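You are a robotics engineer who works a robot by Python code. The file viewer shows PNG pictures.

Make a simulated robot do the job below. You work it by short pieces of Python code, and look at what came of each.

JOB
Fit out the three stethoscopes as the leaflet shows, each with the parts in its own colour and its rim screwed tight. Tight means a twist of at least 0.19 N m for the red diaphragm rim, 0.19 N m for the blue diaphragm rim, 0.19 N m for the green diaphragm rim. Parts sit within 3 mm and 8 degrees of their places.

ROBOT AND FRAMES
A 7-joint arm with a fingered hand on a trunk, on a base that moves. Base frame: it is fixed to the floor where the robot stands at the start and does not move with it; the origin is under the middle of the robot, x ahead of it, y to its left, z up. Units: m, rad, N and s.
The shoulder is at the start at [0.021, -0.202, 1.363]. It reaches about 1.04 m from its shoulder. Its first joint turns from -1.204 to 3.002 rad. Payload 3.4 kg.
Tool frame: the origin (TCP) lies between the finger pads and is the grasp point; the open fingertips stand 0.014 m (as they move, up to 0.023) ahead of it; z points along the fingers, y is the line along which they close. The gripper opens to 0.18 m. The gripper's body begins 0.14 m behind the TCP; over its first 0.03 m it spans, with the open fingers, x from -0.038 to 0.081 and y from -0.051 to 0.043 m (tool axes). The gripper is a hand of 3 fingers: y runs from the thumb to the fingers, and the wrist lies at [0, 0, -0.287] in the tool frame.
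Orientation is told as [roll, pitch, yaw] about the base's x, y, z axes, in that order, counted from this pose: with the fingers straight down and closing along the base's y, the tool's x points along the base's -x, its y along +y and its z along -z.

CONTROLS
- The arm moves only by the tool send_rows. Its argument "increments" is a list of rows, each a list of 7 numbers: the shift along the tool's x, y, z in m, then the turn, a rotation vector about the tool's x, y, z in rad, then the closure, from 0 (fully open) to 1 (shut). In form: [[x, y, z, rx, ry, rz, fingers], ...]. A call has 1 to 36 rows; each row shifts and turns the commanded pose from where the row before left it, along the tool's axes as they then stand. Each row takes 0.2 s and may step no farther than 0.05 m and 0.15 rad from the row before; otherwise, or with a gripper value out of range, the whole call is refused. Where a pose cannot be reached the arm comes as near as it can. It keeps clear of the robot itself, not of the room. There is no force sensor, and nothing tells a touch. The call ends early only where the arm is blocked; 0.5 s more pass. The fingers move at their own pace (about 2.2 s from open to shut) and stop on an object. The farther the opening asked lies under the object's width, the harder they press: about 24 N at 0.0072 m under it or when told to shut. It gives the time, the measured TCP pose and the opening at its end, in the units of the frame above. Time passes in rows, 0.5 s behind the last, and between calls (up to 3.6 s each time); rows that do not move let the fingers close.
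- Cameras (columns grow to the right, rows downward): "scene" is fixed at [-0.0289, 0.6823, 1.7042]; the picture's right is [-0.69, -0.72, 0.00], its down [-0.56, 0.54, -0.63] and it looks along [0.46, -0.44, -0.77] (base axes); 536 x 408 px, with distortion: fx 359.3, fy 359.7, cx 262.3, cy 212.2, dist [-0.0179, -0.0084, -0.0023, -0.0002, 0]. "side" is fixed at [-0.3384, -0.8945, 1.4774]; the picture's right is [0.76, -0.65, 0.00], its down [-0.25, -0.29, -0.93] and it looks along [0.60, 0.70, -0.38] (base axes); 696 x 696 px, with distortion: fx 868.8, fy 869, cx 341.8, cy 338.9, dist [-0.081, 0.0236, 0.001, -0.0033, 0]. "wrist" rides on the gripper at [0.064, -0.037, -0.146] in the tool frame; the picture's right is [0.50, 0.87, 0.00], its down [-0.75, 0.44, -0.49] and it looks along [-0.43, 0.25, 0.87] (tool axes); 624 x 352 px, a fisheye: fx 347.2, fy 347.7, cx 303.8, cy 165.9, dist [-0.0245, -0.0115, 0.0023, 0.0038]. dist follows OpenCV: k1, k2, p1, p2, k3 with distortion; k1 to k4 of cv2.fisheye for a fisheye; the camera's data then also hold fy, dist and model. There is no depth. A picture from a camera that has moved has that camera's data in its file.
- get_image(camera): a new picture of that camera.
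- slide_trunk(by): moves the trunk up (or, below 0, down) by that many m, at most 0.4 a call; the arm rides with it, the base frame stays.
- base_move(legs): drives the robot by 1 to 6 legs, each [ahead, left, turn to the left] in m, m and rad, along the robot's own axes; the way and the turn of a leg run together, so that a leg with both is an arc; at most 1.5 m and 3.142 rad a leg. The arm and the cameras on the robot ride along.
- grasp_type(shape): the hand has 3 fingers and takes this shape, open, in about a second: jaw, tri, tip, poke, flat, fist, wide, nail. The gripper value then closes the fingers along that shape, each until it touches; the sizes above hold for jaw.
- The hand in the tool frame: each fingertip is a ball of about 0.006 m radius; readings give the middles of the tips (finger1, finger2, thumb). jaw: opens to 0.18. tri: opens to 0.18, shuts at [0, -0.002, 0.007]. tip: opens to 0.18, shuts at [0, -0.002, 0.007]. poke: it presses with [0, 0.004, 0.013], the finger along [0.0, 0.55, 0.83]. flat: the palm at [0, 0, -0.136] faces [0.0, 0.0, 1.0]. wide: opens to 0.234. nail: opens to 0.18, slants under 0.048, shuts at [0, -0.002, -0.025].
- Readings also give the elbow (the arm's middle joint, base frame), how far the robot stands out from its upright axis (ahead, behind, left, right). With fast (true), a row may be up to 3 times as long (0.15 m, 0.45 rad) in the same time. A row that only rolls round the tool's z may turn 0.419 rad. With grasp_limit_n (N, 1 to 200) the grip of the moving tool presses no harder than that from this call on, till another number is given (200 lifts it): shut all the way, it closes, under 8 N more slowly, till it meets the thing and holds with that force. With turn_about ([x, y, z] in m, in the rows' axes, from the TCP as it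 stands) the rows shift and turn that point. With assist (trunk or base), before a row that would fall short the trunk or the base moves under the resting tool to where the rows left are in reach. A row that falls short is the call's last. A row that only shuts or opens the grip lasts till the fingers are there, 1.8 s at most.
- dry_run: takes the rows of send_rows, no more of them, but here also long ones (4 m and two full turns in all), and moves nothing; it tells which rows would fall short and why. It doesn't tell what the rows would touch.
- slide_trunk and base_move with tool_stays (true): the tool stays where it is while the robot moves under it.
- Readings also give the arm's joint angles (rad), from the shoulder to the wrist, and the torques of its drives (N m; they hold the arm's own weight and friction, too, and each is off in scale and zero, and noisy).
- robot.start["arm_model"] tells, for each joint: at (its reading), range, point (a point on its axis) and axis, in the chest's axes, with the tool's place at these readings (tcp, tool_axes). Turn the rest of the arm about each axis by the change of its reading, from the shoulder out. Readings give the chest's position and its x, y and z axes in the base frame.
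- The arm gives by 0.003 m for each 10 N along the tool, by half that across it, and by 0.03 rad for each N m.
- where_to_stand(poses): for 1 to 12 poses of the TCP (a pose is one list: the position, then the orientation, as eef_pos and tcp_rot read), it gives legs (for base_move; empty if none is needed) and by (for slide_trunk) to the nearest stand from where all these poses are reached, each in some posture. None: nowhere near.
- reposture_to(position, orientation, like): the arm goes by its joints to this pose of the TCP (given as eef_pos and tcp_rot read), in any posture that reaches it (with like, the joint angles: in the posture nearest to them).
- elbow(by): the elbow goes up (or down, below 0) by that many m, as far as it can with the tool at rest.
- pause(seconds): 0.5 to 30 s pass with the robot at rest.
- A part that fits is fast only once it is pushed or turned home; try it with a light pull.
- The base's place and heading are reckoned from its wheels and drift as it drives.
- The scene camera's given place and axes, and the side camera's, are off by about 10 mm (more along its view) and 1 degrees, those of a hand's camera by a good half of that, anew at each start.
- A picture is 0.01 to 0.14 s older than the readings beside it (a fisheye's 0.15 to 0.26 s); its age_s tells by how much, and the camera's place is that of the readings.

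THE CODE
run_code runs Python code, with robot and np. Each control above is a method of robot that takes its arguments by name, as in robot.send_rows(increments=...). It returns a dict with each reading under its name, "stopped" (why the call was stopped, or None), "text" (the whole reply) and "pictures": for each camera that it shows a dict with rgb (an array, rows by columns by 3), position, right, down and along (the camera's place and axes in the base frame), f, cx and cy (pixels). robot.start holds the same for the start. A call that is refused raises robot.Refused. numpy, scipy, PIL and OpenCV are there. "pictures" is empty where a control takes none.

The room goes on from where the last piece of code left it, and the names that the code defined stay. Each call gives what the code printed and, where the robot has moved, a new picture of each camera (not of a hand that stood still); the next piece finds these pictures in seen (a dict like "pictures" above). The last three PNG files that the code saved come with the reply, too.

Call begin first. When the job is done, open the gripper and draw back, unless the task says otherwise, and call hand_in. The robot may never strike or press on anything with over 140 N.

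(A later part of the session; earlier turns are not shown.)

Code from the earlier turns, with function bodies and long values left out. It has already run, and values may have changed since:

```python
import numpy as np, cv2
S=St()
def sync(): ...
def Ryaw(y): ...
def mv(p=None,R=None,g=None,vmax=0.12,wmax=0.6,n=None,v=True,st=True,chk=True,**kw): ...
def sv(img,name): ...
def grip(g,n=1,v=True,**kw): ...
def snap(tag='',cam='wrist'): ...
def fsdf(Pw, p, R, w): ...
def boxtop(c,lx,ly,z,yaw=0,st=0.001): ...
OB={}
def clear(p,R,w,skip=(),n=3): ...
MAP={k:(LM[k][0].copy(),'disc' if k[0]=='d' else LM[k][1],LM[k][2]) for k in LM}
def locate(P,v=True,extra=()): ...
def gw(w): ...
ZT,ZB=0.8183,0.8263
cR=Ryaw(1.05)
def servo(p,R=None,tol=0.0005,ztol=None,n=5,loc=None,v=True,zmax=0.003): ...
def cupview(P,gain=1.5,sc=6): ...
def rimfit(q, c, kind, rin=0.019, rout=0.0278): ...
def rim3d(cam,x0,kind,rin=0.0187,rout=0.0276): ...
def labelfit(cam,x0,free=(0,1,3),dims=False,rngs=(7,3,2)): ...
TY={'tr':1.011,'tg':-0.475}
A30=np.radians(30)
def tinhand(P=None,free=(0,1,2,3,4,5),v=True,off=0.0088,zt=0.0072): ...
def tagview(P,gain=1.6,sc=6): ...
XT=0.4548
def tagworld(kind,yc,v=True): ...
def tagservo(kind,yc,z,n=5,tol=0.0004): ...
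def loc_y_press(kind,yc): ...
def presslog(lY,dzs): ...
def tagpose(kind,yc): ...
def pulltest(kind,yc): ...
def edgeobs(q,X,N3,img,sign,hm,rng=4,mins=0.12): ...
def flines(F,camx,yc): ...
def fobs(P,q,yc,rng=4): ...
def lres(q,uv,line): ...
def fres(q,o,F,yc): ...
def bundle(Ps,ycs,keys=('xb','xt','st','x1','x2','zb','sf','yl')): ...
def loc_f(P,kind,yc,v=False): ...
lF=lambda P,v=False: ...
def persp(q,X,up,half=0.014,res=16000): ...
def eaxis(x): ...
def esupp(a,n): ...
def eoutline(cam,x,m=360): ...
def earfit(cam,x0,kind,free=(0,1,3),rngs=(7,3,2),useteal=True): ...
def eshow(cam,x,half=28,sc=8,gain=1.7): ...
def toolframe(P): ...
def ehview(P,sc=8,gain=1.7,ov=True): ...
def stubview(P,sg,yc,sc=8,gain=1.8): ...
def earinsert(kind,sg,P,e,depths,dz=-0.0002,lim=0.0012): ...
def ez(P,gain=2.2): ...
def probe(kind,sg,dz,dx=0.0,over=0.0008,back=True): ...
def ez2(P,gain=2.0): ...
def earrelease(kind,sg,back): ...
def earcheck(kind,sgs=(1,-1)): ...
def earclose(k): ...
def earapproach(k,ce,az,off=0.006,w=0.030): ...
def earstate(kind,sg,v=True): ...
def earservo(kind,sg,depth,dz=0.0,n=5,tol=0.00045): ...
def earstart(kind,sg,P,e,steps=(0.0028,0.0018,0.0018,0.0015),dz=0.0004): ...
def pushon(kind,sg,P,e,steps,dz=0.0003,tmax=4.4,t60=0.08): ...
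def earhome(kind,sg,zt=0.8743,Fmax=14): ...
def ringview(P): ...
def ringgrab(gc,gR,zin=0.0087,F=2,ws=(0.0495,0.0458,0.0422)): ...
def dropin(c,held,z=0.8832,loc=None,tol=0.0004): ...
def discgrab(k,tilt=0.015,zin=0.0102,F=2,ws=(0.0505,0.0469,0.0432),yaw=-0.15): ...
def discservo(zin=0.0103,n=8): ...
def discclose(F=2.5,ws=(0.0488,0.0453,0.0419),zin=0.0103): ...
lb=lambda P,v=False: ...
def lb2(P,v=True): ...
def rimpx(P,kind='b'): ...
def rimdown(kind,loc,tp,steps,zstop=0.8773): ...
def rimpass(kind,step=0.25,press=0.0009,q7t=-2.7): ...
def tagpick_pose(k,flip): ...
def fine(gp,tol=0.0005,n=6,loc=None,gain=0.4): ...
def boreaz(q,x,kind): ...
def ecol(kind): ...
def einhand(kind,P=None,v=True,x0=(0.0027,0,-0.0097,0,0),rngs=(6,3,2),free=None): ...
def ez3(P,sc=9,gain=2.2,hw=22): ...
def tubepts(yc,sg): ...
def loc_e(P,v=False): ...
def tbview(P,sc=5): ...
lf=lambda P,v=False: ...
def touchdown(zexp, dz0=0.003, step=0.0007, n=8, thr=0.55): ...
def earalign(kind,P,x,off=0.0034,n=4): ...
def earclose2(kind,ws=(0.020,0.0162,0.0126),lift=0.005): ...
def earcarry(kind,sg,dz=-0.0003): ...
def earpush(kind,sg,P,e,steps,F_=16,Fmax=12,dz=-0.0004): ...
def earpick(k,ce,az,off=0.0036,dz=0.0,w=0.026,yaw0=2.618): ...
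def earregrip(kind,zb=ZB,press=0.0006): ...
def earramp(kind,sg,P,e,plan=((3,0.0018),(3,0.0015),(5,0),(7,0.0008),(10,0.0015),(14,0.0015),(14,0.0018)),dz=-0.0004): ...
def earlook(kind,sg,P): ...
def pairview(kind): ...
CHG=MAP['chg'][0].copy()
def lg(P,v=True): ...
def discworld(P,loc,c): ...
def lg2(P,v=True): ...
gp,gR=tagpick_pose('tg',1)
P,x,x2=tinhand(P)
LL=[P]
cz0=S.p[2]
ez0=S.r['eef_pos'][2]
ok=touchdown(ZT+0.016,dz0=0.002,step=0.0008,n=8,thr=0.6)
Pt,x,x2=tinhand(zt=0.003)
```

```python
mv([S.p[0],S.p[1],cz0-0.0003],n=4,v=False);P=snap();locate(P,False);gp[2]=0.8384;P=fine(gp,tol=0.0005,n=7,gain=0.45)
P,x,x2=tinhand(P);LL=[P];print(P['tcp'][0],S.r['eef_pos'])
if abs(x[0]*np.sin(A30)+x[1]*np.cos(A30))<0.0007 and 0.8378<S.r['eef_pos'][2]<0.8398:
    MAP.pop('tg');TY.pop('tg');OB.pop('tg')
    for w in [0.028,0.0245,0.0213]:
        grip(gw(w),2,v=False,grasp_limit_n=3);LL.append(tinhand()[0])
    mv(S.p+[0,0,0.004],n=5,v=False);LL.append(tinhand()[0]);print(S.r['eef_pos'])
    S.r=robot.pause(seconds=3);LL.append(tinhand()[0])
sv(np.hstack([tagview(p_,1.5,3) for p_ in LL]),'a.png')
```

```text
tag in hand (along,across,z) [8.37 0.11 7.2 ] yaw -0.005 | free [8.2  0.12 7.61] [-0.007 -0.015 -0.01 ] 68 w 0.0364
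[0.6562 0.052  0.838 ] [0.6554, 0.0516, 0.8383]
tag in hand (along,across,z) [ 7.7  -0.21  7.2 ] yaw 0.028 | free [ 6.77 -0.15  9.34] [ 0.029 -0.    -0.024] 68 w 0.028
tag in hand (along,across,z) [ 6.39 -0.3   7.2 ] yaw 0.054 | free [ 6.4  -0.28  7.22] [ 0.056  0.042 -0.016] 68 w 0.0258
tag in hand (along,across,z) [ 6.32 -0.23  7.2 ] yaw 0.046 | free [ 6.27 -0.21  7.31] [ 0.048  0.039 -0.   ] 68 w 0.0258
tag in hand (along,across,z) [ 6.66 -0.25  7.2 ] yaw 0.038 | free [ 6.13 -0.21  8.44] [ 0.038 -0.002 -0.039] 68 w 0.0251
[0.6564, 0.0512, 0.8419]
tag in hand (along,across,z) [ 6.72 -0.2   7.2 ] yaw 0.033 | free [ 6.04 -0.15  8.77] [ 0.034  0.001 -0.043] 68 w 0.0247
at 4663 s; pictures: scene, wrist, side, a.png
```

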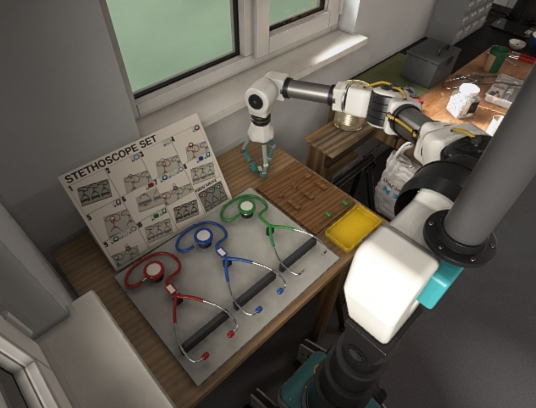

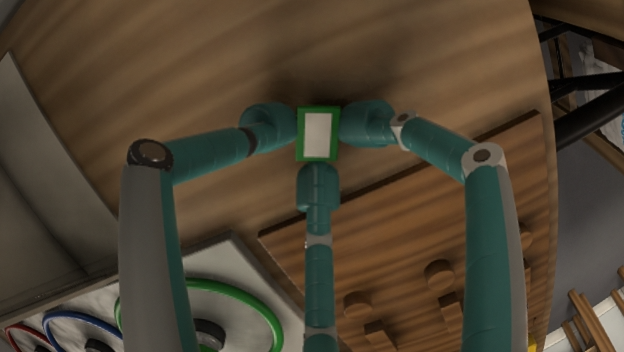

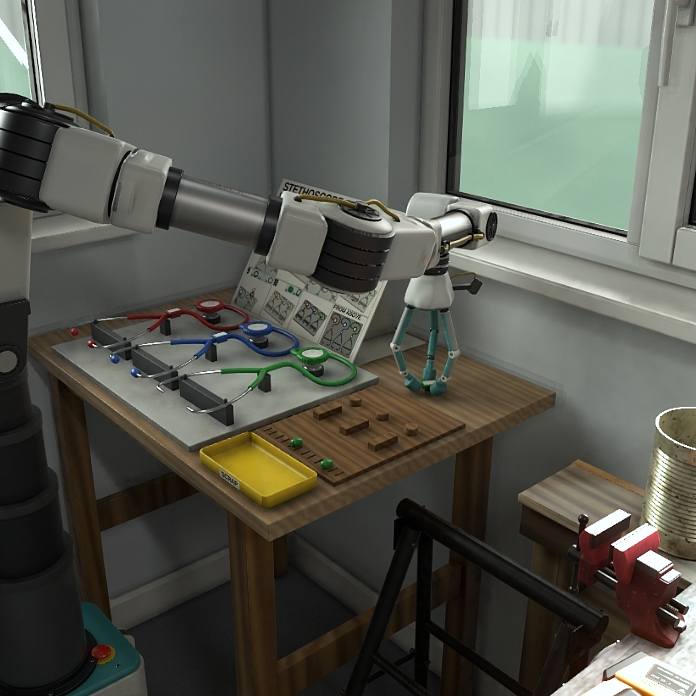

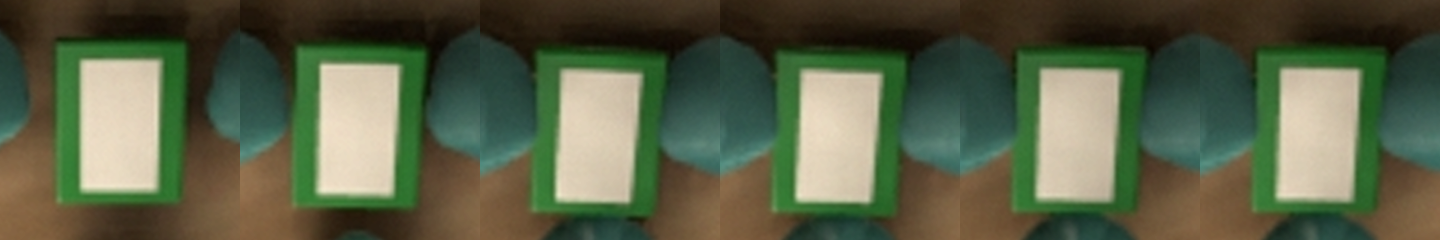

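```python
mv(S.p+[0,0,0.008],vmax=0.02,v=False);P,x,x2=tinhand()
al=lambda x:x[0]*np.cos(A30)-x[1]*np.sin(A30)
assert abs(al(x)-0.0067)<0.001
mv([S.p[0],S.p[1],0.878],vmax=0.04,v=False);P,x,x2=tinhand();assert abs(al(x)-0.0067)<0.0012
mv([0.52,0.08,0.905],Ryaw(2.4),vmax=0.07,v=False);P,x,x2=tinhand();assert abs(al(x)-0.0067)<0.0015
ycg=0.2190
mv([XT-0.008,ycg,0.91],Ryaw(2.618+0.035),vmax=0.07,v=False)
P=tagservo('g',ycg,0.888);sv(tagview(P),'a.png')
```

```text
tag in hand (along,across,z) [ 6.65 -0.27  7.2 ] yaw 0.04 | free [ 6.21 -0.23  8.27] [ 0.039  0.014 -0.041] 68 w 0.0249
tag in hand (along,across,z) [ 6.92 -0.72  7.2 ] yaw 0.019 | free [ 6.53 -0.71  8.1 ] [ 0.017 -0.021  0.001] 68 w 0.0246
tag in hand (along,across,z) [6.98 0.28 7.2 ] yaw 0.019 | free [7.09 0.28 6.92] [0.019 0.037 0.024] 68 w 0.0235
  loc_y n 9 13 4 d0 [-0.4 -0.1 -0.1  0.7  1.   0.4] d [-0.7 -0.2 -0.1  0.7  1.   0.6]
 tag world [0.4555 0.2187 0.9017] err mm [ 0.68 -0.29] yaw 0.006 free z,tilts 8.3 [ 0.012 -0.009] tq [18.75, 1.88, 9.43, 2.11, 0.67, 0.11, 0.04]
  loc_y n 6 13 6 d0 [ 0.2 -0.1  0.1  0.5  0.8 -0.1] d [ 0.8  0.4  0.   0.5  0.8 -0.5]
 tag world [0.455 0.219 0.89 ] err mm [ 0.25 -0.02] yaw 0.007 free z,tilts 8.8 [ 0.006 -0.03 ] tq [18.99, 2.06, 9.4, 2.02, 0.57, 0.04, 0.02]
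  loc_y n 6 13 6 d0 [-0.1  0.7 -0.   0.6  1.   0.4] d [ 0.5  0.5 -0.1  0.6  1.1  1.6]
 tag world [0.4546 0.2194 0.8883] err mm [-0.18  0.43] yaw 0.004 free z,tilts 8.1 [0.035 0.013] tq [18.87, 2.37, 9.64, 2.01, 0.66, 0.11, 0.02]
  loc_y n 6 14 6 d0 [-0.   0.7 -0.   0.6  1.   0.4] d [ 0.6  0.4 -0.1  0.6  1.1  1.3]
 tag world [0.4551 0.2191 0.8882] err mm [0.27 0.12] yaw 0.019 free z,tilts 8.8 [ 0.014 -0.029] tq [18.81, 1.94, 9.58, 2.1, 0.66, 0.06, 0.02]
  loc_y n 6 13 6 d0 [ 0.5  0.5  0.4  0.2 -0.  -0.2] d [ 1.2  0.4  0.3  0.2 -0.   0.5]
 tag world [0.4546 0.2188 0.8875] err mm [-0.16 -0.16] yaw -0.003 free z,tilts 8.8 [0.03  0.001] tq [18.72, 2.01, 9.54, 2.63, 0.61, 0.09, 0.03]
at 4696 s; pictures: scene, wrist, side, a.png
```

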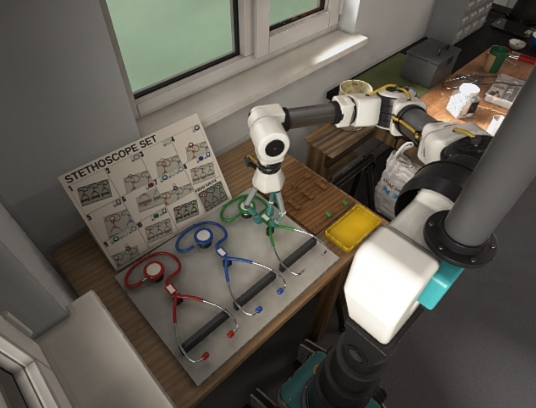

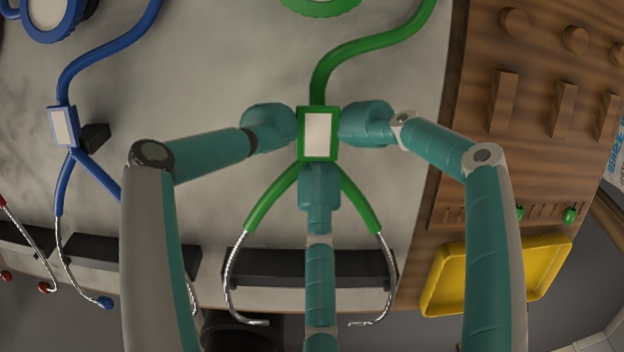

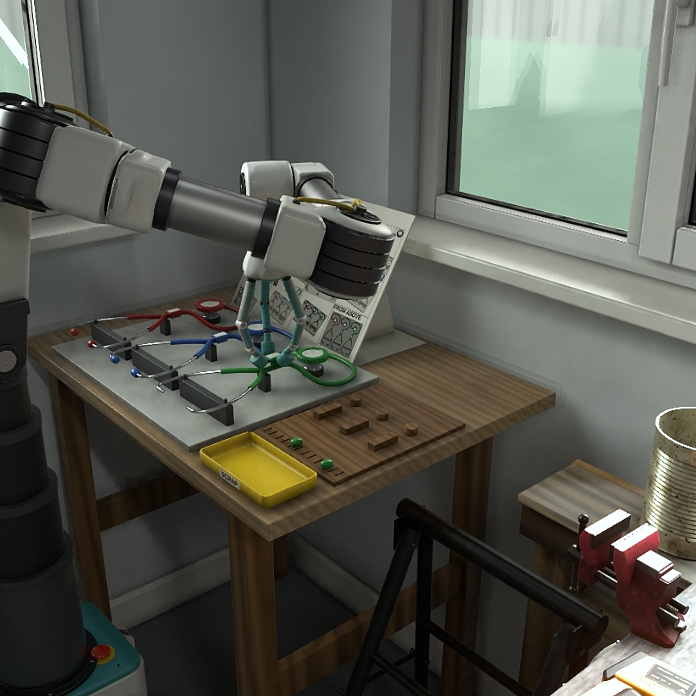

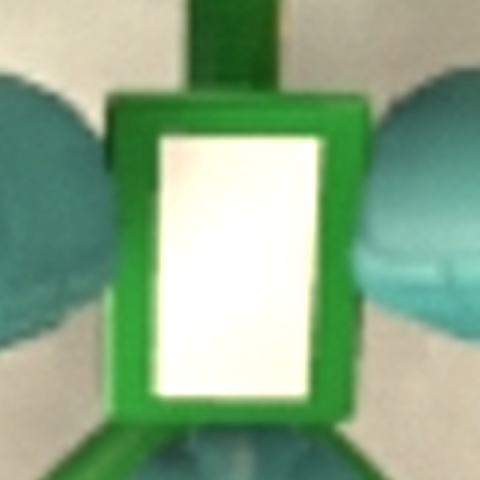

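```python
P,cw,an=tagworld('g',ycg,False);t0=np.array(S.r['joint torques'])
for i in range(7):
    if cw[2]<0.8787 or S.r['joint torques'][0]<t0[0]-0.9: break
    e=np.array([XT,ycg])-cw[:2]
    mv(S.p+np.r_[np.clip(e*0.45,-0.0004,0.0004),-min(0.002,cw[2]-0.8781)],n=3,v=False);P,cw,an=tagworld('g',ycg,False)
if abs(cw[1]-ycg)<0.0009 and abs(cw[0]-XT)<0.0012 and cw[2]<0.8795:
    grip(gw(0.034),2);P1,x=tagpose('g',ycg)
    mv(S.p+[0,0,0.02],vmax=0.03,v=False);P2,x=tagpose('g',ycg)
    sv(np.hstack([tagview(p_,1.4,5) for p_ in (P,P1,P2)]),'a.png')
```

```text
tag world [0.4546 0.2188 0.8875] err mm [-0.16 -0.16] yaw -0.003 free z,tilts 8.7 [0.033 0.003] tq [18.72, 2.01, 9.54, 2.63, 0.61, 0.09, 0.03]
 tag world [0.4549 0.2187 0.8862] err mm [ 0.05 -0.33] yaw 0.003 free z,tilts 8.3 [ 0.009 -0.004] tq [19.06, 2.33, 9.55, 2.23, 0.67, 0.08, 0.03]
 tag world [0.4544 0.2189 0.8838] err mm [-0.38 -0.15] yaw 0.003 free z,tilts 8.3 [ 0.011 -0.002] tq [18.79, 2.22, 9.45, 2.37, 0.67, 0.05, 0.03]
 tag world [0.455  0.2183 0.8828] err mm [ 0.18 -0.66] yaw 0.003 free z,tilts 8.2 [ 0.014 -0.001] tq [18.91, 2.31, 9.47, 2.25, 0.65, 0.08, 0.02]
 tag world [0.4545 0.2185 0.8792] err mm [-0.28 -0.5 ] yaw -0.006 free z,tilts 8.5 [ 0.022 -0.008] tq [18.73, 2.43, 9.34, 2.49, 0.65, 0.1, 0.02]
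 tag world [0.455  0.2191 0.8793] err mm [0.19 0.14] yaw 0.004 free z,tilts 8.2 [-0.004 -0.012] tq [18.06, 2.05, 8.81, 2.08, 0.3, -0.07, 0.03]
 tag world [0.455  0.2189 0.8791] err mm [ 0.23 -0.06] yaw -0.01 free z,tilts 8.4 [-0.026 -0.039] tq [17.31, 2.19, 8.49, 1.61, 0.1, -0.12, 0.05]
g 0.8111111111111111 w 0.0324 [[0.0199, 0.0119, 0.0069], [-0.0157, 0.0104, 0.0055], [0.0005, -0.0221, 0.0072]]
tcp [0.4486 0.2192 0.8864] tag [ 0.4561  0.2189  0.8746 -0.0177  0.0612  0.0029] | z fixed [ 0.4561  0.2189  0.8745 -0.0173  0.0576  0.    ] 68
tcp [0.4483 0.2183 0.9042] tag [ 0.455   0.2188  0.8723 -0.0165  0.0604  0.0177] | z fixed [ 0.4558  0.2189  0.8745 -0.0199  0.1068  0.    ] 68
at 4720 s; pictures: scene, wrist, side, a.png
```

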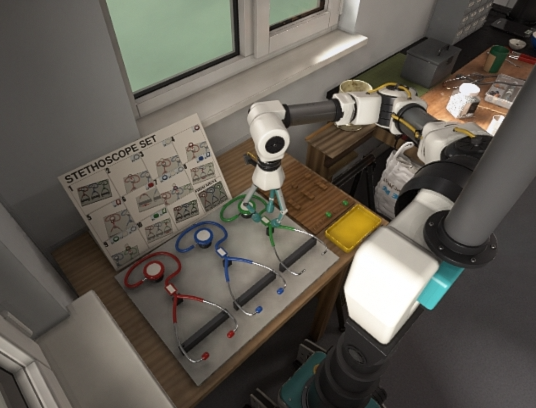

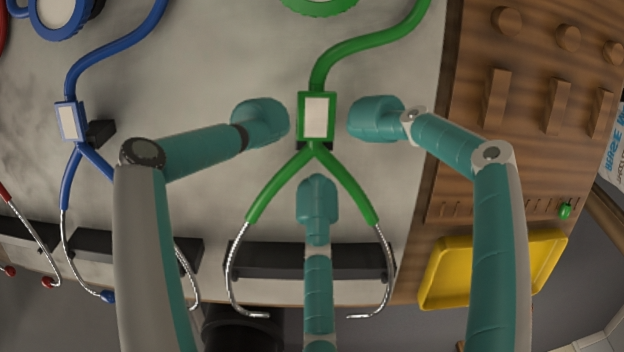

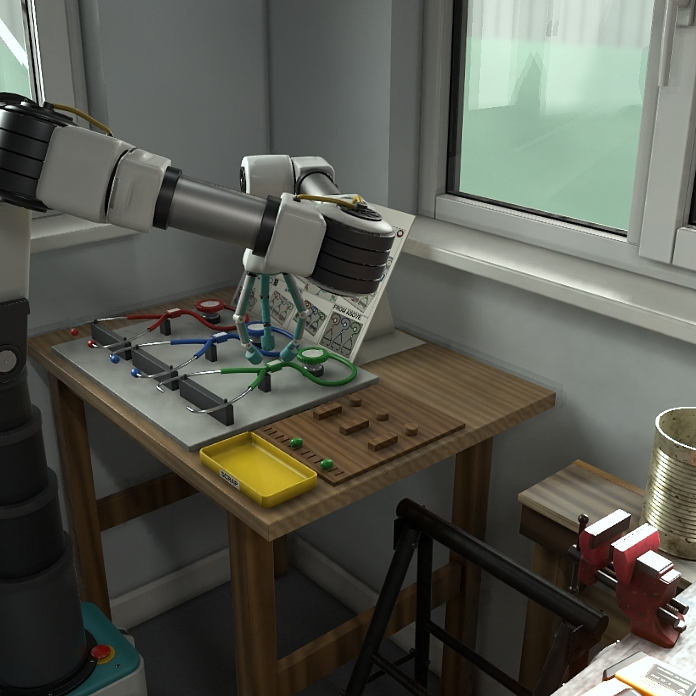

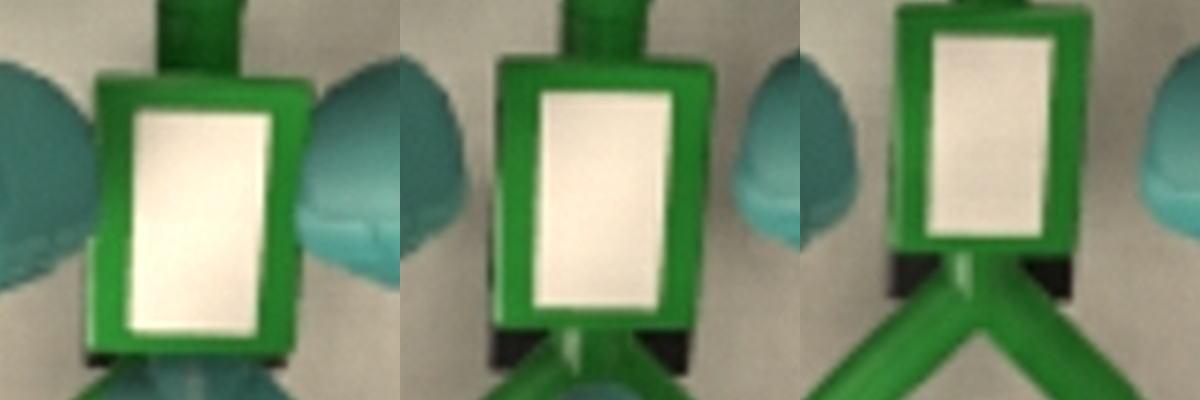

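```python
lY=loc_y_press('g',ycg)
mv([XT+0.0005,ycg,S.p[2]+0.002],Ryaw(2.618),vmax=0.03,v=False)
grip(gw(0.004),3,grasp_limit_n=20)
mv(S.p-[0,0,0.008],vmax=0.02,v=False)
P=servo([XT+0.0008,ycg,0.895],None,tol=0.0006,ztol=0.0008,n=4,loc=lY,zmax=0.004)
LL=presslog(lY,[0,0.003,0.002,0.0015]);t0=LL[0]['last']['joint torques'][0]
for i in range(4):
    if t0-S.r['joint torques'][0]>3.0: break
    LL+=presslog(lY,[0.001])
mv(S.p+[0,0,0.015],vmax=0.02,v=False);grip(gw(0.038),2,grasp_limit_n=3);P,x=tagpose('g',ycg)
sv(np.hstack([tagview(p_,1.4,4) for p_ in [LL[0],LL[2],LL[-1],P]]),'a.png')
```

```text
g 0.9777777777777777 w 0.0036 [[0.0065, 0.0046, 0.007], [-0.007, 0.0042, 0.0068], [0.0003, -0.0081, 0.0069]]
  servo err mm [-1.13  0.11 -2.92] mrad [0. 0. 0.]
  servo err mm [-0.45 -0.19 -0.25] mrad [0. 0. 0.]
cmd z 0.8971 vis [0.456  0.2192 0.8953] eef 0.895 tq [18.8, 1.99, 9.58, 2.32, 0.66, 0.1, 0.01] tips z [0.007, 0.0068, 0.0069] 0.0036
cmd z 0.8941 vis [0.4561 0.218  0.8921] eef 0.8922 tq [19.45, 2.19, 9.69, 2.07, 0.67, 0.08, -0.02] tips z [0.007, 0.0068, 0.0069] 0.0036
cmd z 0.8921 vis [0.4562 0.2183 0.8909] eef 0.8901 tq [18.31, 3.14, 8.51, 1.9, 0.35, 0.43, 0.03] tips z [0.007, 0.0067, 0.0068] 0.0048
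cmd z 0.8906 vis [0.4564 0.2185 0.8914] eef 0.8921 tq [17.11, 2.15, 8.07, 1.96, 0.26, 0.16, 0.01] tips z [0.0069, 0.0063, 0.0066] 0.004
cmd z 0.8896 vis [0.4563 0.2189 0.8906] eef 0.8908 tq [16.66, 2.79, 7.44, 1.56, 0.07, 0.13, 0.03] tips z [0.0074, 0.0077, 0.0076] 0.0049
cmd z 0.8886 vis [0.4567 0.2187 0.8905] eef 0.8913 tq [15.55, 2.17, 6.67, 1.48, 0.01, -0.13, 0.01] tips z [0.0072, 0.0072, 0.0066] 0.0049
g 0.7888888888888889 w 0.0386 [[0.0213, 0.0133, 0.006], [-0.0219, 0.0129, 0.0065], [0.0003, -0.0246, 0.0071]]
tcp [0.4566 0.2181 0.902 ] tag [ 0.4558  0.2191  0.8748 -0.0052 -0.0392  0.0018] | z fixed [ 0.4556  0.2191  0.8745 -0.0038 -0.0454  0.    ] 68
at 4778 s; pictures: scene, wrist, side, a.png
```

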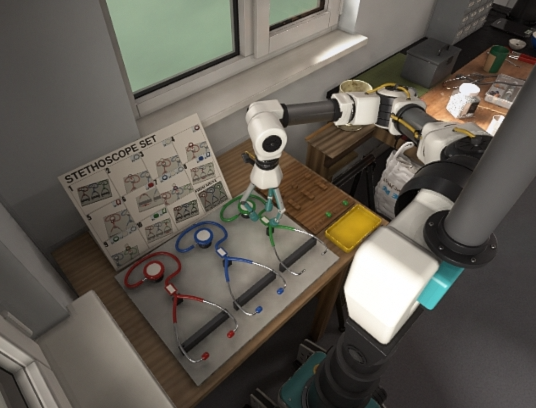

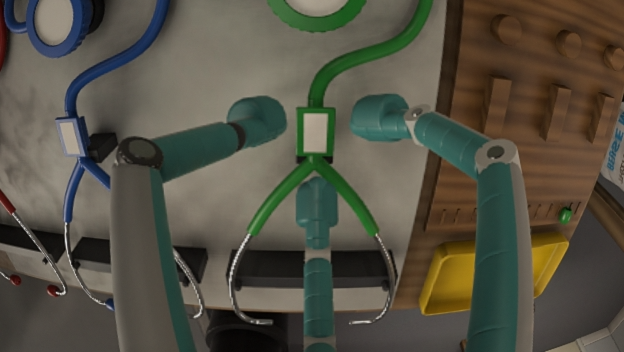

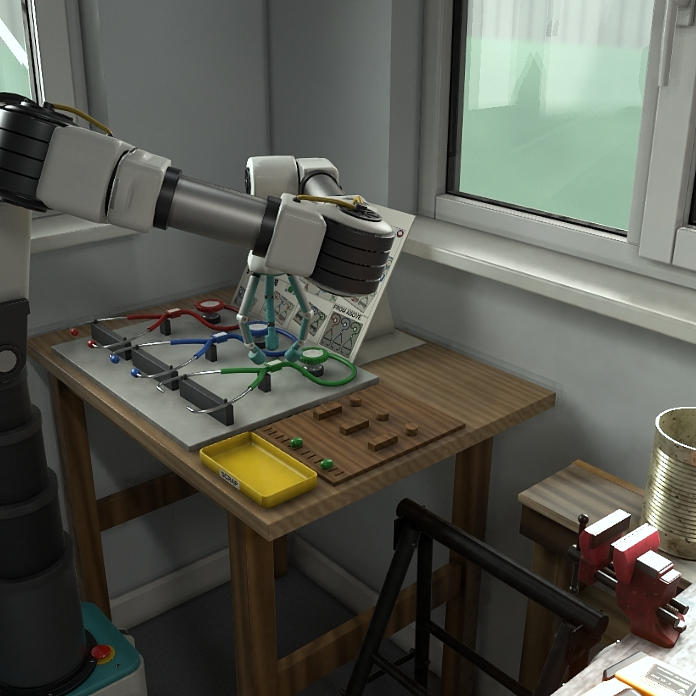

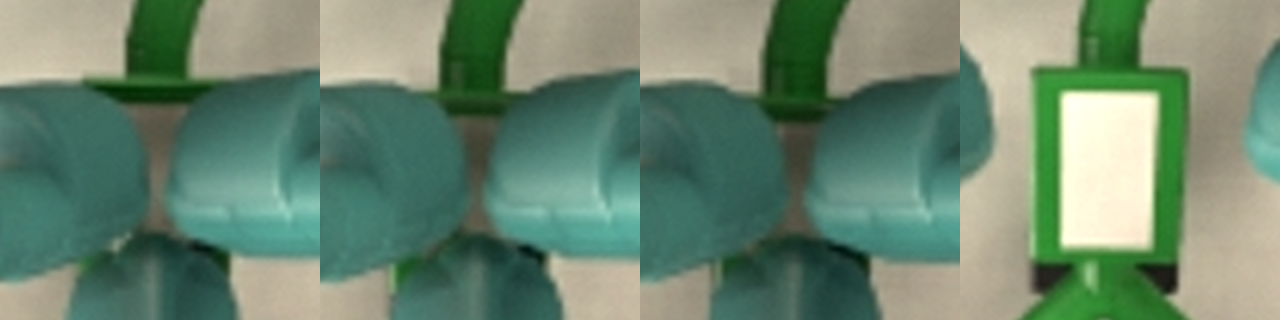

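```python
LL=pulltest('g',ycg)
grip(gw(0.045),2,v=False);mv(S.p+[0,0,0.02],vmax=0.04,v=False);mv([XT,ycg,0.905],Ryaw(2.618),vmax=0.04,v=False);P,x=tagpose('g',ycg)
sv(np.hstack([tagview(p_,1.4,4) for p_ in LL+[P]]),'a.png')
```

```text
servo err mm [-3.81  0.52 -2.98] mrad [-1.3  2.4 -3.6]
  servo err mm [ 0.61  0.12 -0.65] mrad [-0.7  2.3 -4.5]
  servo err mm [-0.07  0.4  -0.93] mrad [-0.2  2.7 -4.9]
  servo err mm [1.37 0.07 1.39] mrad [-1.2  2.  -4.5]
  servo err mm [ 0.51 -0.14 -0.6 ] mrad [-0.4  1.7 -3.9]
tcp [0.4487 0.2191 0.8841] tag [ 0.456   0.2191  0.8747 -0.0069 -0.0146 -0.0121] | z fixed [ 0.4558  0.219   0.8745 -0.0072 -0.0131  0.    ] 68
g 0.8388888888888889 w 0.028 [[0.0178, 0.011, 0.0082], [-0.0181, 0.0097, 0.0082], [0.0001, -0.0219, 0.0071]]
g 0.8777777777777778 w 0.0238 [[0.0146, 0.0094, 0.0074], [-0.0114, 0.0063, 0.0068], [0.0005, -0.0181, 0.0071]]
tcp [0.4485 0.2191 0.8834] tag [ 0.4556  0.219   0.8744 -0.0098  0.0121  0.0159] | z fixed [ 0.4557  0.219   0.8745 -0.0093  0.0072  0.    ] 68
[20.46, 2.22, 9.65, 3.08, 1.06, 0.46, 0.02]
tcp [0.4487 0.2189 0.8846] tag [ 0.4542  0.2189  0.8725 -0.0101  0.0032  0.023 ] | z fixed [ 0.4557  0.219   0.8745 -0.0098  0.0154  0.    ] 68
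[21.78, 2.15, 10.52, 2.52, 1.01, 0.43, 0.0] 0.0242
tcp [0.4492 0.2188 0.8891] tag [ 0.4534  0.219   0.8716 -0.0119  0.019   0.011 ] | z fixed [ 0.4556  0.2191  0.8745 -0.0193  0.0571  0.    ] 59
[19.48, 1.79, 8.76, 2.51, 0.63, 0.08, 0.0] 0.0217
tcp [0.456  0.2183 0.9031] tag [ 0.4559  0.2192  0.8751 -0.0153  0.0355 -0.0242] | z fixed [ 0.4557  0.2191  0.8745 -0.0163  0.0378  0.    ] 68
at 4814 s; pictures: scene, wrist, side, a.png
```

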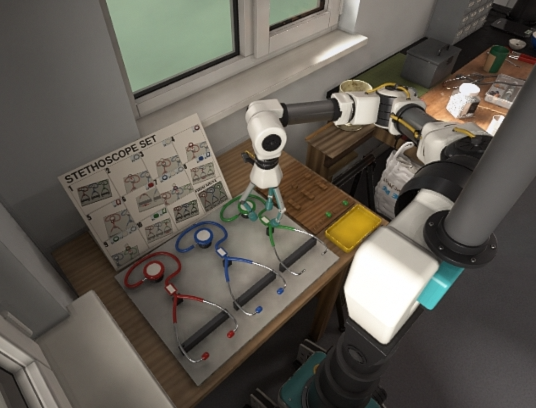

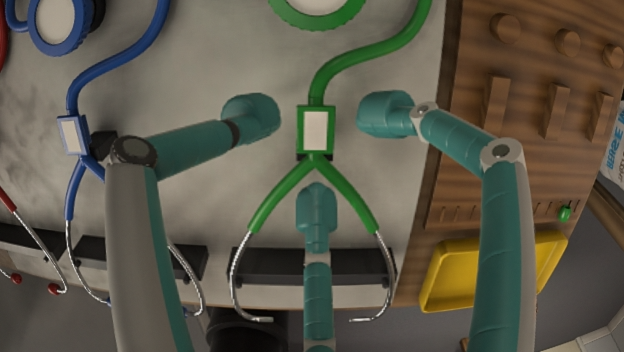

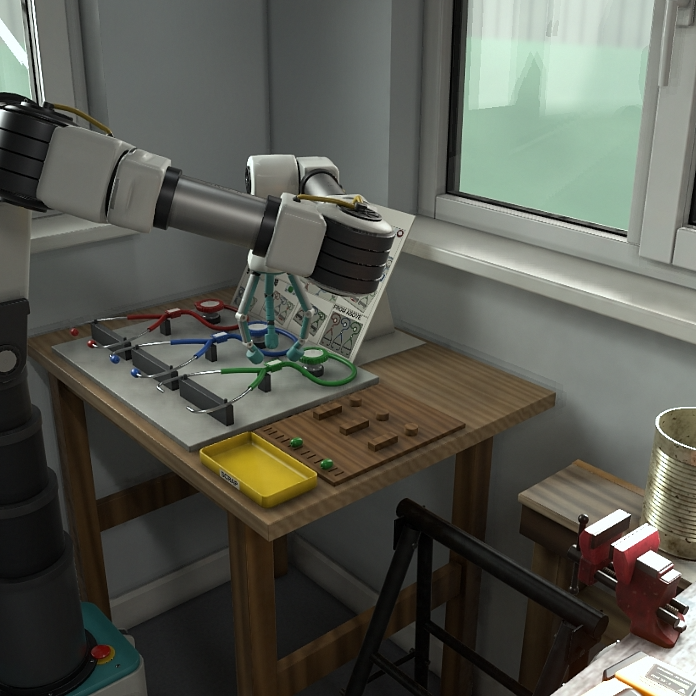

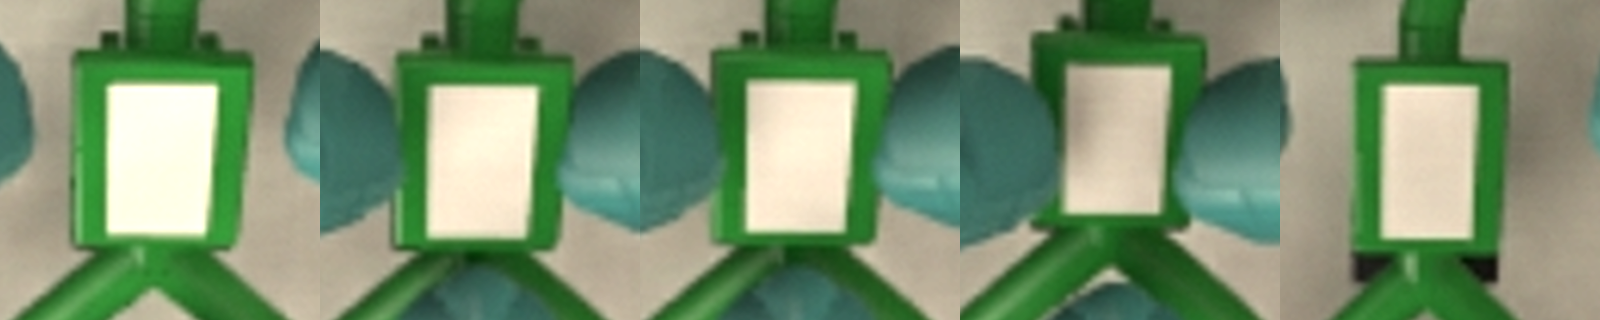

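```python
RIBS=np.concatenate([boxtop([0.358,y_],0.016,0.002,0.8286) for y_ in [0.1045,0.090,0.0725,0.058,0.0405,0.026,0.0085,-0.006,-0.0235,-0.038,-0.0555,-0.070]])
OB['ribs']=RIBS;OB['tray']=np.concatenate([boxtop([0.3195,0.015],0.004,0.17,z_) for z_ in (0.83,0.838,0.845)]);OB.pop('eb2',None)
def revpose(k,az,z=0.8440):
    ce=MAP[k][0];return np.r_[ce[:2]+0.0033*np.array([np.cos(az),np.sin(az)]),z],Ryaw(np.pi/2+az)
MAP['eg1']=(np.array([0.3582,0.0328,0.8333]),'g',0.009);MAP['eg2']=(np.array([0.3525,-0.0462,0.8333]),'g',0.009)
for k in ('eg1','eg2'):
    gp,gR=revpose(k,0.0);print(k,[clear(gp,gR,w,skip=('eg1','eg2'),n=2) for w in (0.026,0.023,0.020,0.016)])
def revapproach(k,az,w=0.024,z=0.8440):
    gp,gR=revpose(k,az,z)
    mv([S.p[0],S.p[1],max(S.p[2],0.915 if S.p[1]>0.12 else 0.89)],vmax=0.05,v=False);mv([gp[0],gp[1],0.895],gR,g=gw(0.04),vmax=0.1,v=False)
    grip(gw(w),2,v=False,grasp_limit_n=2);mv([gp[0],gp[1],0.868],gR,vmax=0.04,v=False)
    P=servo(gp+[0,0,0.016],gR,tol=0.0007,ztol=0.001,n=4,zmax=0.008);locate(P)
    x,n=earfit(P['q'],np.r_[MAP[k][0],az],'g');print('tip',x,n)
    return P,gp,gR,x
P,gp,gR,x=revapproach('eg1',-0.03);sv(eshow(P['q'],x,40,8),'a.png')
```

```text
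eg1 ['ribs -1.3 tray 12.7', 'ribs -1.5 tray 13.3', 'ribs -1.4 tray 13.8', 'ribs -0.9 tray 14.6']
eg2 ['ribs 0.9 tray 7.2', 'ribs 0.4 tray 7.8', 'ribs -0.1 tray 8.4', 'ribs -0.4 tray 9.1']
  servo err mm [-1.17  0.27 -8.77] mrad [-5.  -3.  -2.3]
Traceback (most recent call last):
  File "code276", line 15, in <module>
    P,gp,gR,x=revapproach('eg1',-0.03);sv(eshow(P['q'],x,40,8),'a.png')
              ~~~~~~~~~~~^^^^^^^^^^^^^
  File "code276", line 12, in revapproach
    P=servo(gp+[0,0,0.016],gR,tol=0.0007,ztol=0.001,n=4,zmax=0.008);locate(P)
  File "code67", line 10, in servo
    assert np.linalg.norm(e)<0.008
           ^^^^^^^^^^^^^^^^^^^^^^^
AssertionError
at 4828 s; pictures: scene, wrist, side
```

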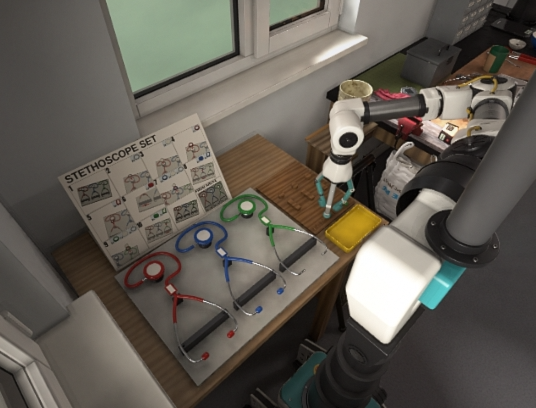

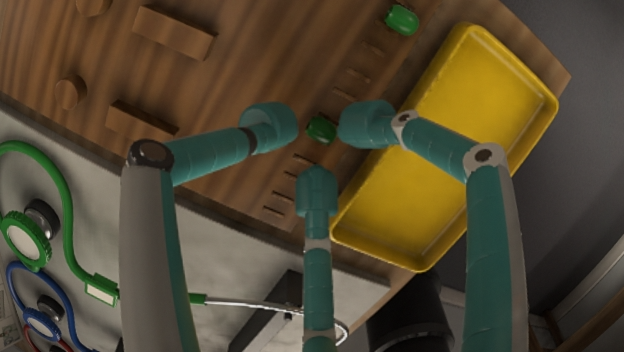

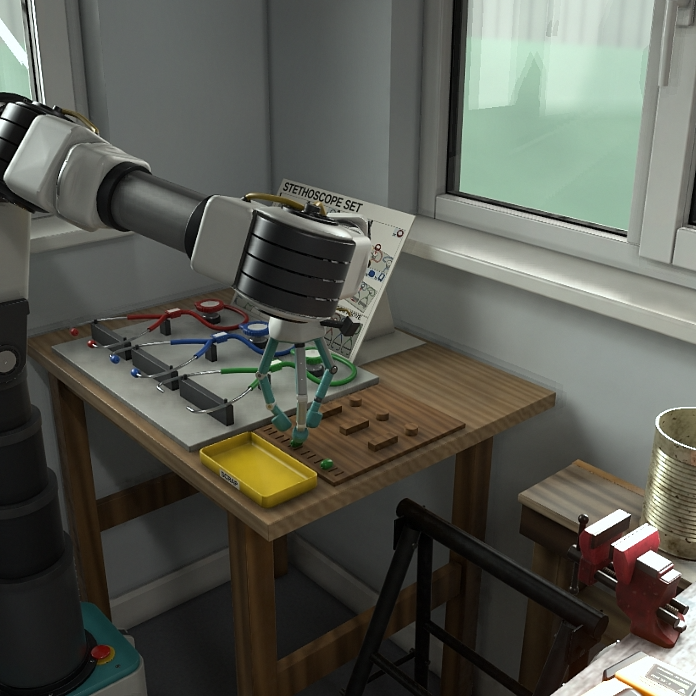

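```python
gp,gR=revpose('eg1',-0.03)
print('model gap to the board at TCP=ZB+0.016:',fsdf(boxtop([0,0],0.09,0.09,0.0),np.array([0,0,0.016]),gR,0.022).min())
mv(S.p-[0.001,0,0.008],vmax=0.02,v=False)
P=servo(gp+[0,0,0.016],gR,tol=0.0007,ztol=0.001,n=3,zmax=0.004);locate(P)
x,n=earfit(P['q'],np.r_[MAP['eg1'][0],0],'g');print('tip',x,n)
mv(S.p-[0,0,0.0125],vmax=0.015,v=False);P=snap();locate(P,False);P=fine(gp+[0,0,0.003],tol=0.0006,n=4,gain=0.55)
t0=np.array(S.r['joint torques'])
for i in range(5):
    mv(S.p-[0,0,0.0008],n=3,v=False);P=snap();locate(P,False);dt=np.array(S.r['joint torques'])-t0;print(np.round(P['tcp'][0],4),S.r['eef_pos'][2],np.round(dt,2))
    if P['tcp'][0][2]<0.8441 or -(dt[0]+dt[2])/2>0.5: break
sv(ez3(P,9,2.0,40),'a.png')
```

```text
model gap to the board at TCP=ZB+0.016: -0.0010652568272365038
  servo err mm [-1.66 -0.31  1.2 ] mrad [-2.3 -2.9 -2.8]
  servo err mm [ 0.62  0.61 -0.96] mrad [-2.9 -3.  -1.4]
  servo err mm [1.09 1.   1.05] mrad [-3.3 -2.6 -1.3]
  servo err mm [ 0.21 -0.07 -0.84] mrad [-4.4 -3.7 -2.2]
tip [ 0.358   0.0339  0.8333 -0.4163  0.    ] (64, -0.66, 0.27)
[0.3611 0.0327 0.8466] 0.8463 [ 0.12  0.35 -0.28 -0.07  0.01 -0.04  0.01]
[0.3599 0.0321 0.8462] 0.8467 [ 0.12  0.36 -0.28 -0.15 -0.03  0.01  0.03]
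[0.3599 0.0321 0.8462] 0.8467 [-0.11  0.24 -0.26  0.03  0.01 -0.05  0.02]
[0.3612 0.0332 0.8436] 0.8437 [ 0.02  0.02 -0.39 -0.08 -0.05  0.    0.05]
at 4852 s; pictures: scene, wrist, side, a.png
```

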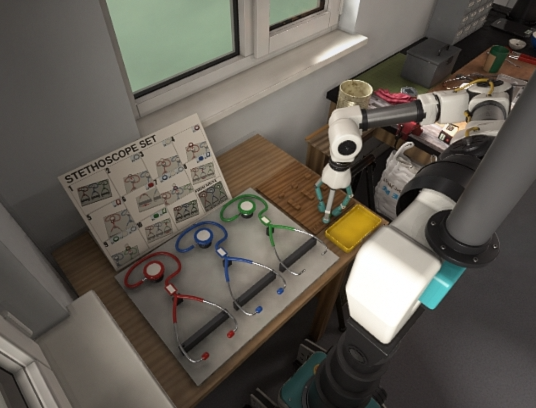

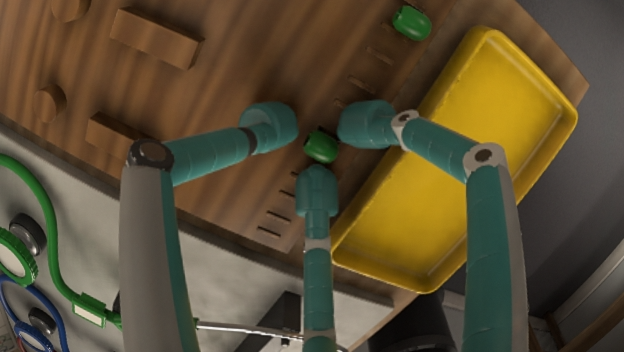

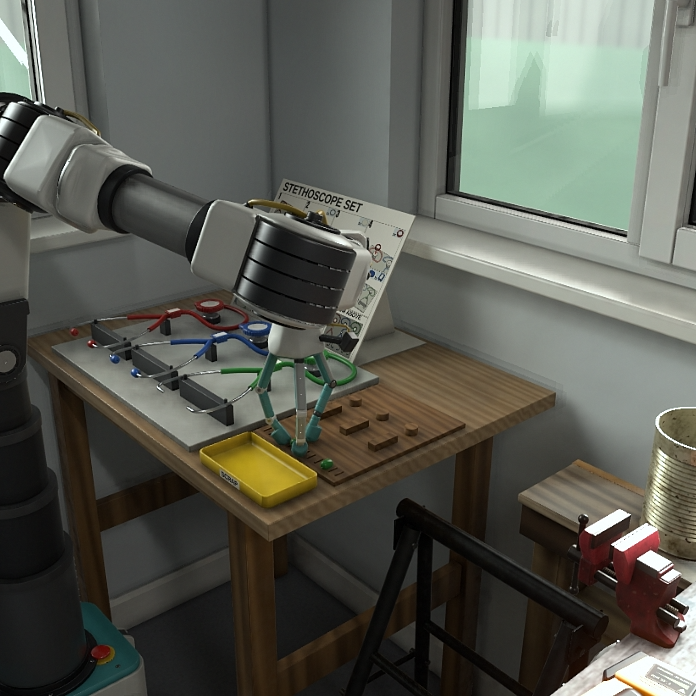

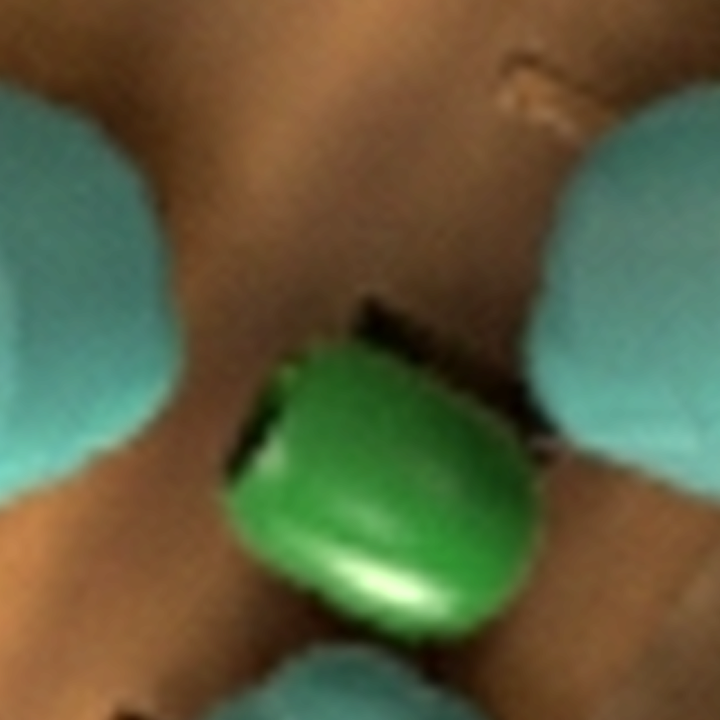

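```python
def revfit(P,v=True):
    cam,M=toolframe(P);x,n=earfit(cam,[-0.0016,-0.0029,-0.0102,np.pi/3,0],'g',free=(0,1),rngs=(6,3,2))
    if v: print('rev',None if x is None else np.round(x[:2]*1000,1),n,'w',P['last']['gripper_width'],P['last']['eef_pos'])
    return x
def revclose(k):
    MAP.pop(k);OB.pop(k,None);LL=[]
    for w in (0.020,0.0162):
        grip(gw(w),2,v=False,grasp_limit_n=2);P=snap();x0=revfit(P);LL.append(P)
    mv(S.p+[0,0,0.0045],vmax=0.01,v=False);P=snap();x1=revfit(P);LL.append(P)
    sv(np.hstack([ez3(p_,6,2.0,40) for p_ in LL]),'a.png');return x0,x1
x0,x1=revclose('eg1')
```

```text
rev [-1.7 -1.9] (58, -0.39, 0.25) w 0.0205 [0.3611, 0.0321, 0.8437]
rev [-1.5 -1.3] (40, -0.29, 0.33) w 0.0147 [0.3611, 0.0321, 0.8437]
rev [-1.3 -1.4] (42, -0.58, 0.23) w 0.0147 [0.3609, 0.0338, 0.8496]
at 4858 s; pictures: scene, wrist, side, a.png
```

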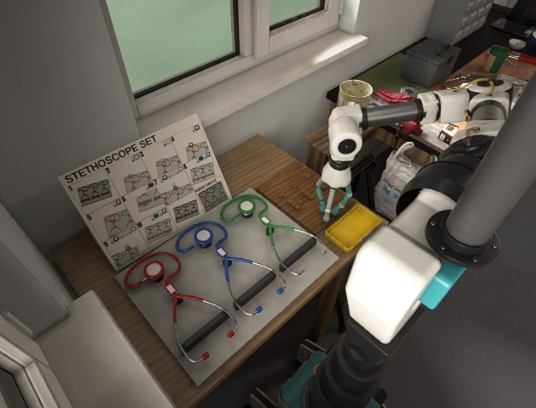

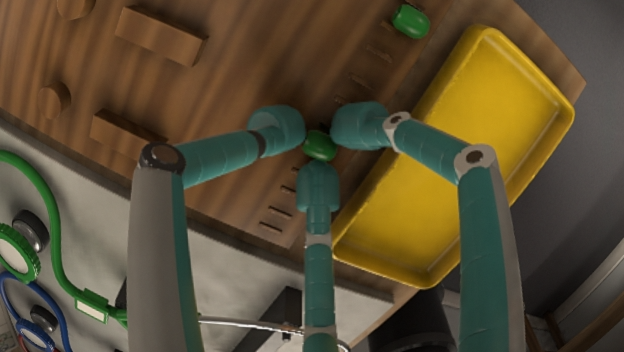

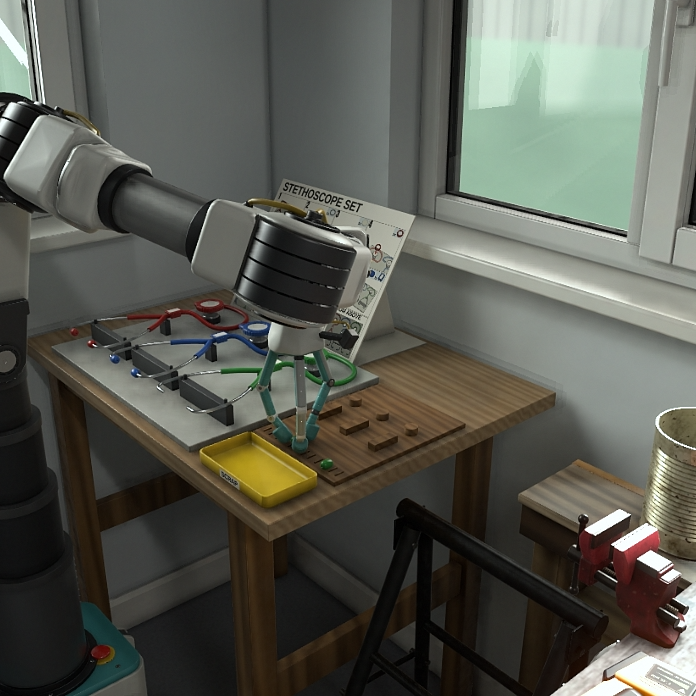

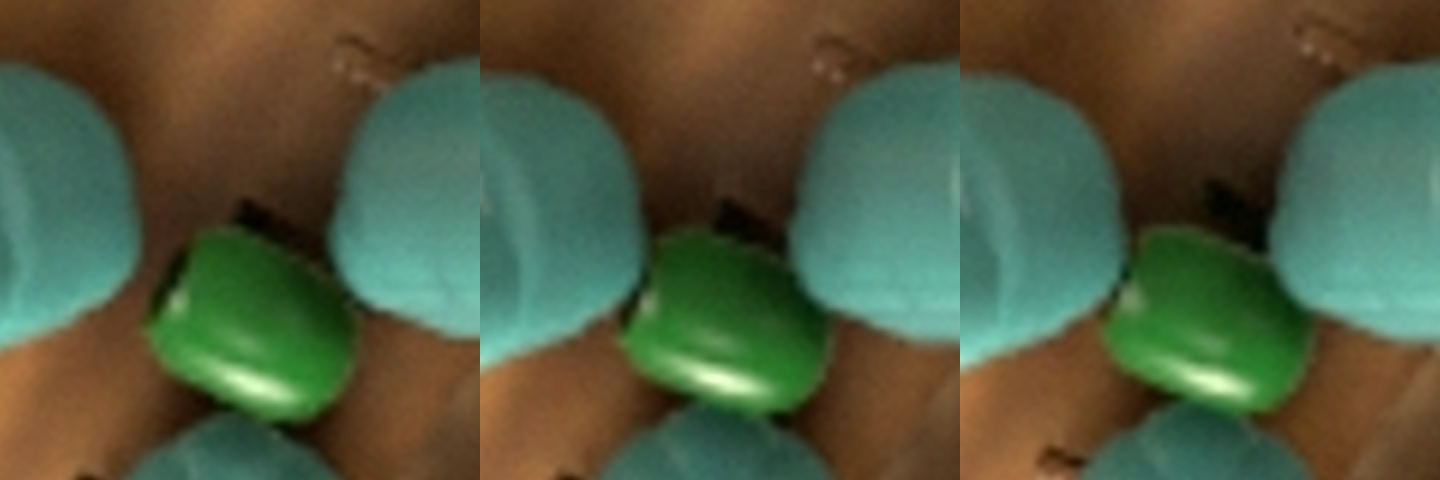

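```python
def revplace(k,xy):
    mv([xy[0],xy[1],S.p[2]],vmax=0.025,v=False);P=snap();revfit(P)
    assert touchdown(ZB+0.0172,dz0=0.0018,n=9,thr=0.4)
    mv(S.p+[0,0,0.0006],n=3,v=False);grip(gw(0.027),2,v=False);mv(S.p+[0,0,0.024],vmax=0.03,v=False)
    mv(S.p+[-0.006,0,0],Ryaw(2.618),v=False);S.r=robot.pause(seconds=1.5);P=snap();locate(P)
    x,n=earfit(P['q'],[S.r['eef_pos'][0]+0.0036,S.r['eef_pos'][1],0.8333,0],'g',rngs=(10,5,3,2));az=boreaz(P['q'],x,'g');print('tip',x,n,'bore az',az)
    sv(eshow(P['q'],x,30,9),'a.png');return P,x,az
P,x,az=revplace('eg1',[0.403,0.050])
```

```text
rev [-1.1 -1.5] (41, -0.5, 0.33) w 0.0147 [0.4039, 0.0496, 0.8478]
  cz 0.8467 ez 0.8456 [ 0.03  0.07  0.22 -0.19  0.02 -0.02  0.06]
  cz 0.8460 ez 0.8453 [-0.05  0.1  -0.05 -0.15 -0.02 -0.02  0.02]
  cz 0.8453 ez 0.8443 [ 0.02  0.38 -0.14 -0.06  0.02 -0.02 -0.03]
  cz 0.8446 ez 0.8435 [-0.18 -0.14 -0.2   0.15 -0.01 -0.04 -0.03]
  cz 0.8439 ez 0.8429 [ 0.01  0.1  -0.07 -0.02  0.   -0.02 -0.05]
  cz 0.8432 ez 0.8427 [-0.04  0.19  0.14 -0.33 -0.04  0.01 -0.02]
  cz 0.8425 ez 0.8427 [-0.17  0.03  0.09 -0.06 -0.04 -0.02 -0.03]
  cz 0.8418 ez 0.8423 [-1.13  0.01 -0.91 -0.38 -0.41 -0.04  0.01]
tip [ 0.4036  0.0496  0.8333 -0.0084  0.    ] (64, -0.58, 0.09) bore az -0.016209351001374078
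at 4906 s; pictures: scene, wrist, side, a.png
```

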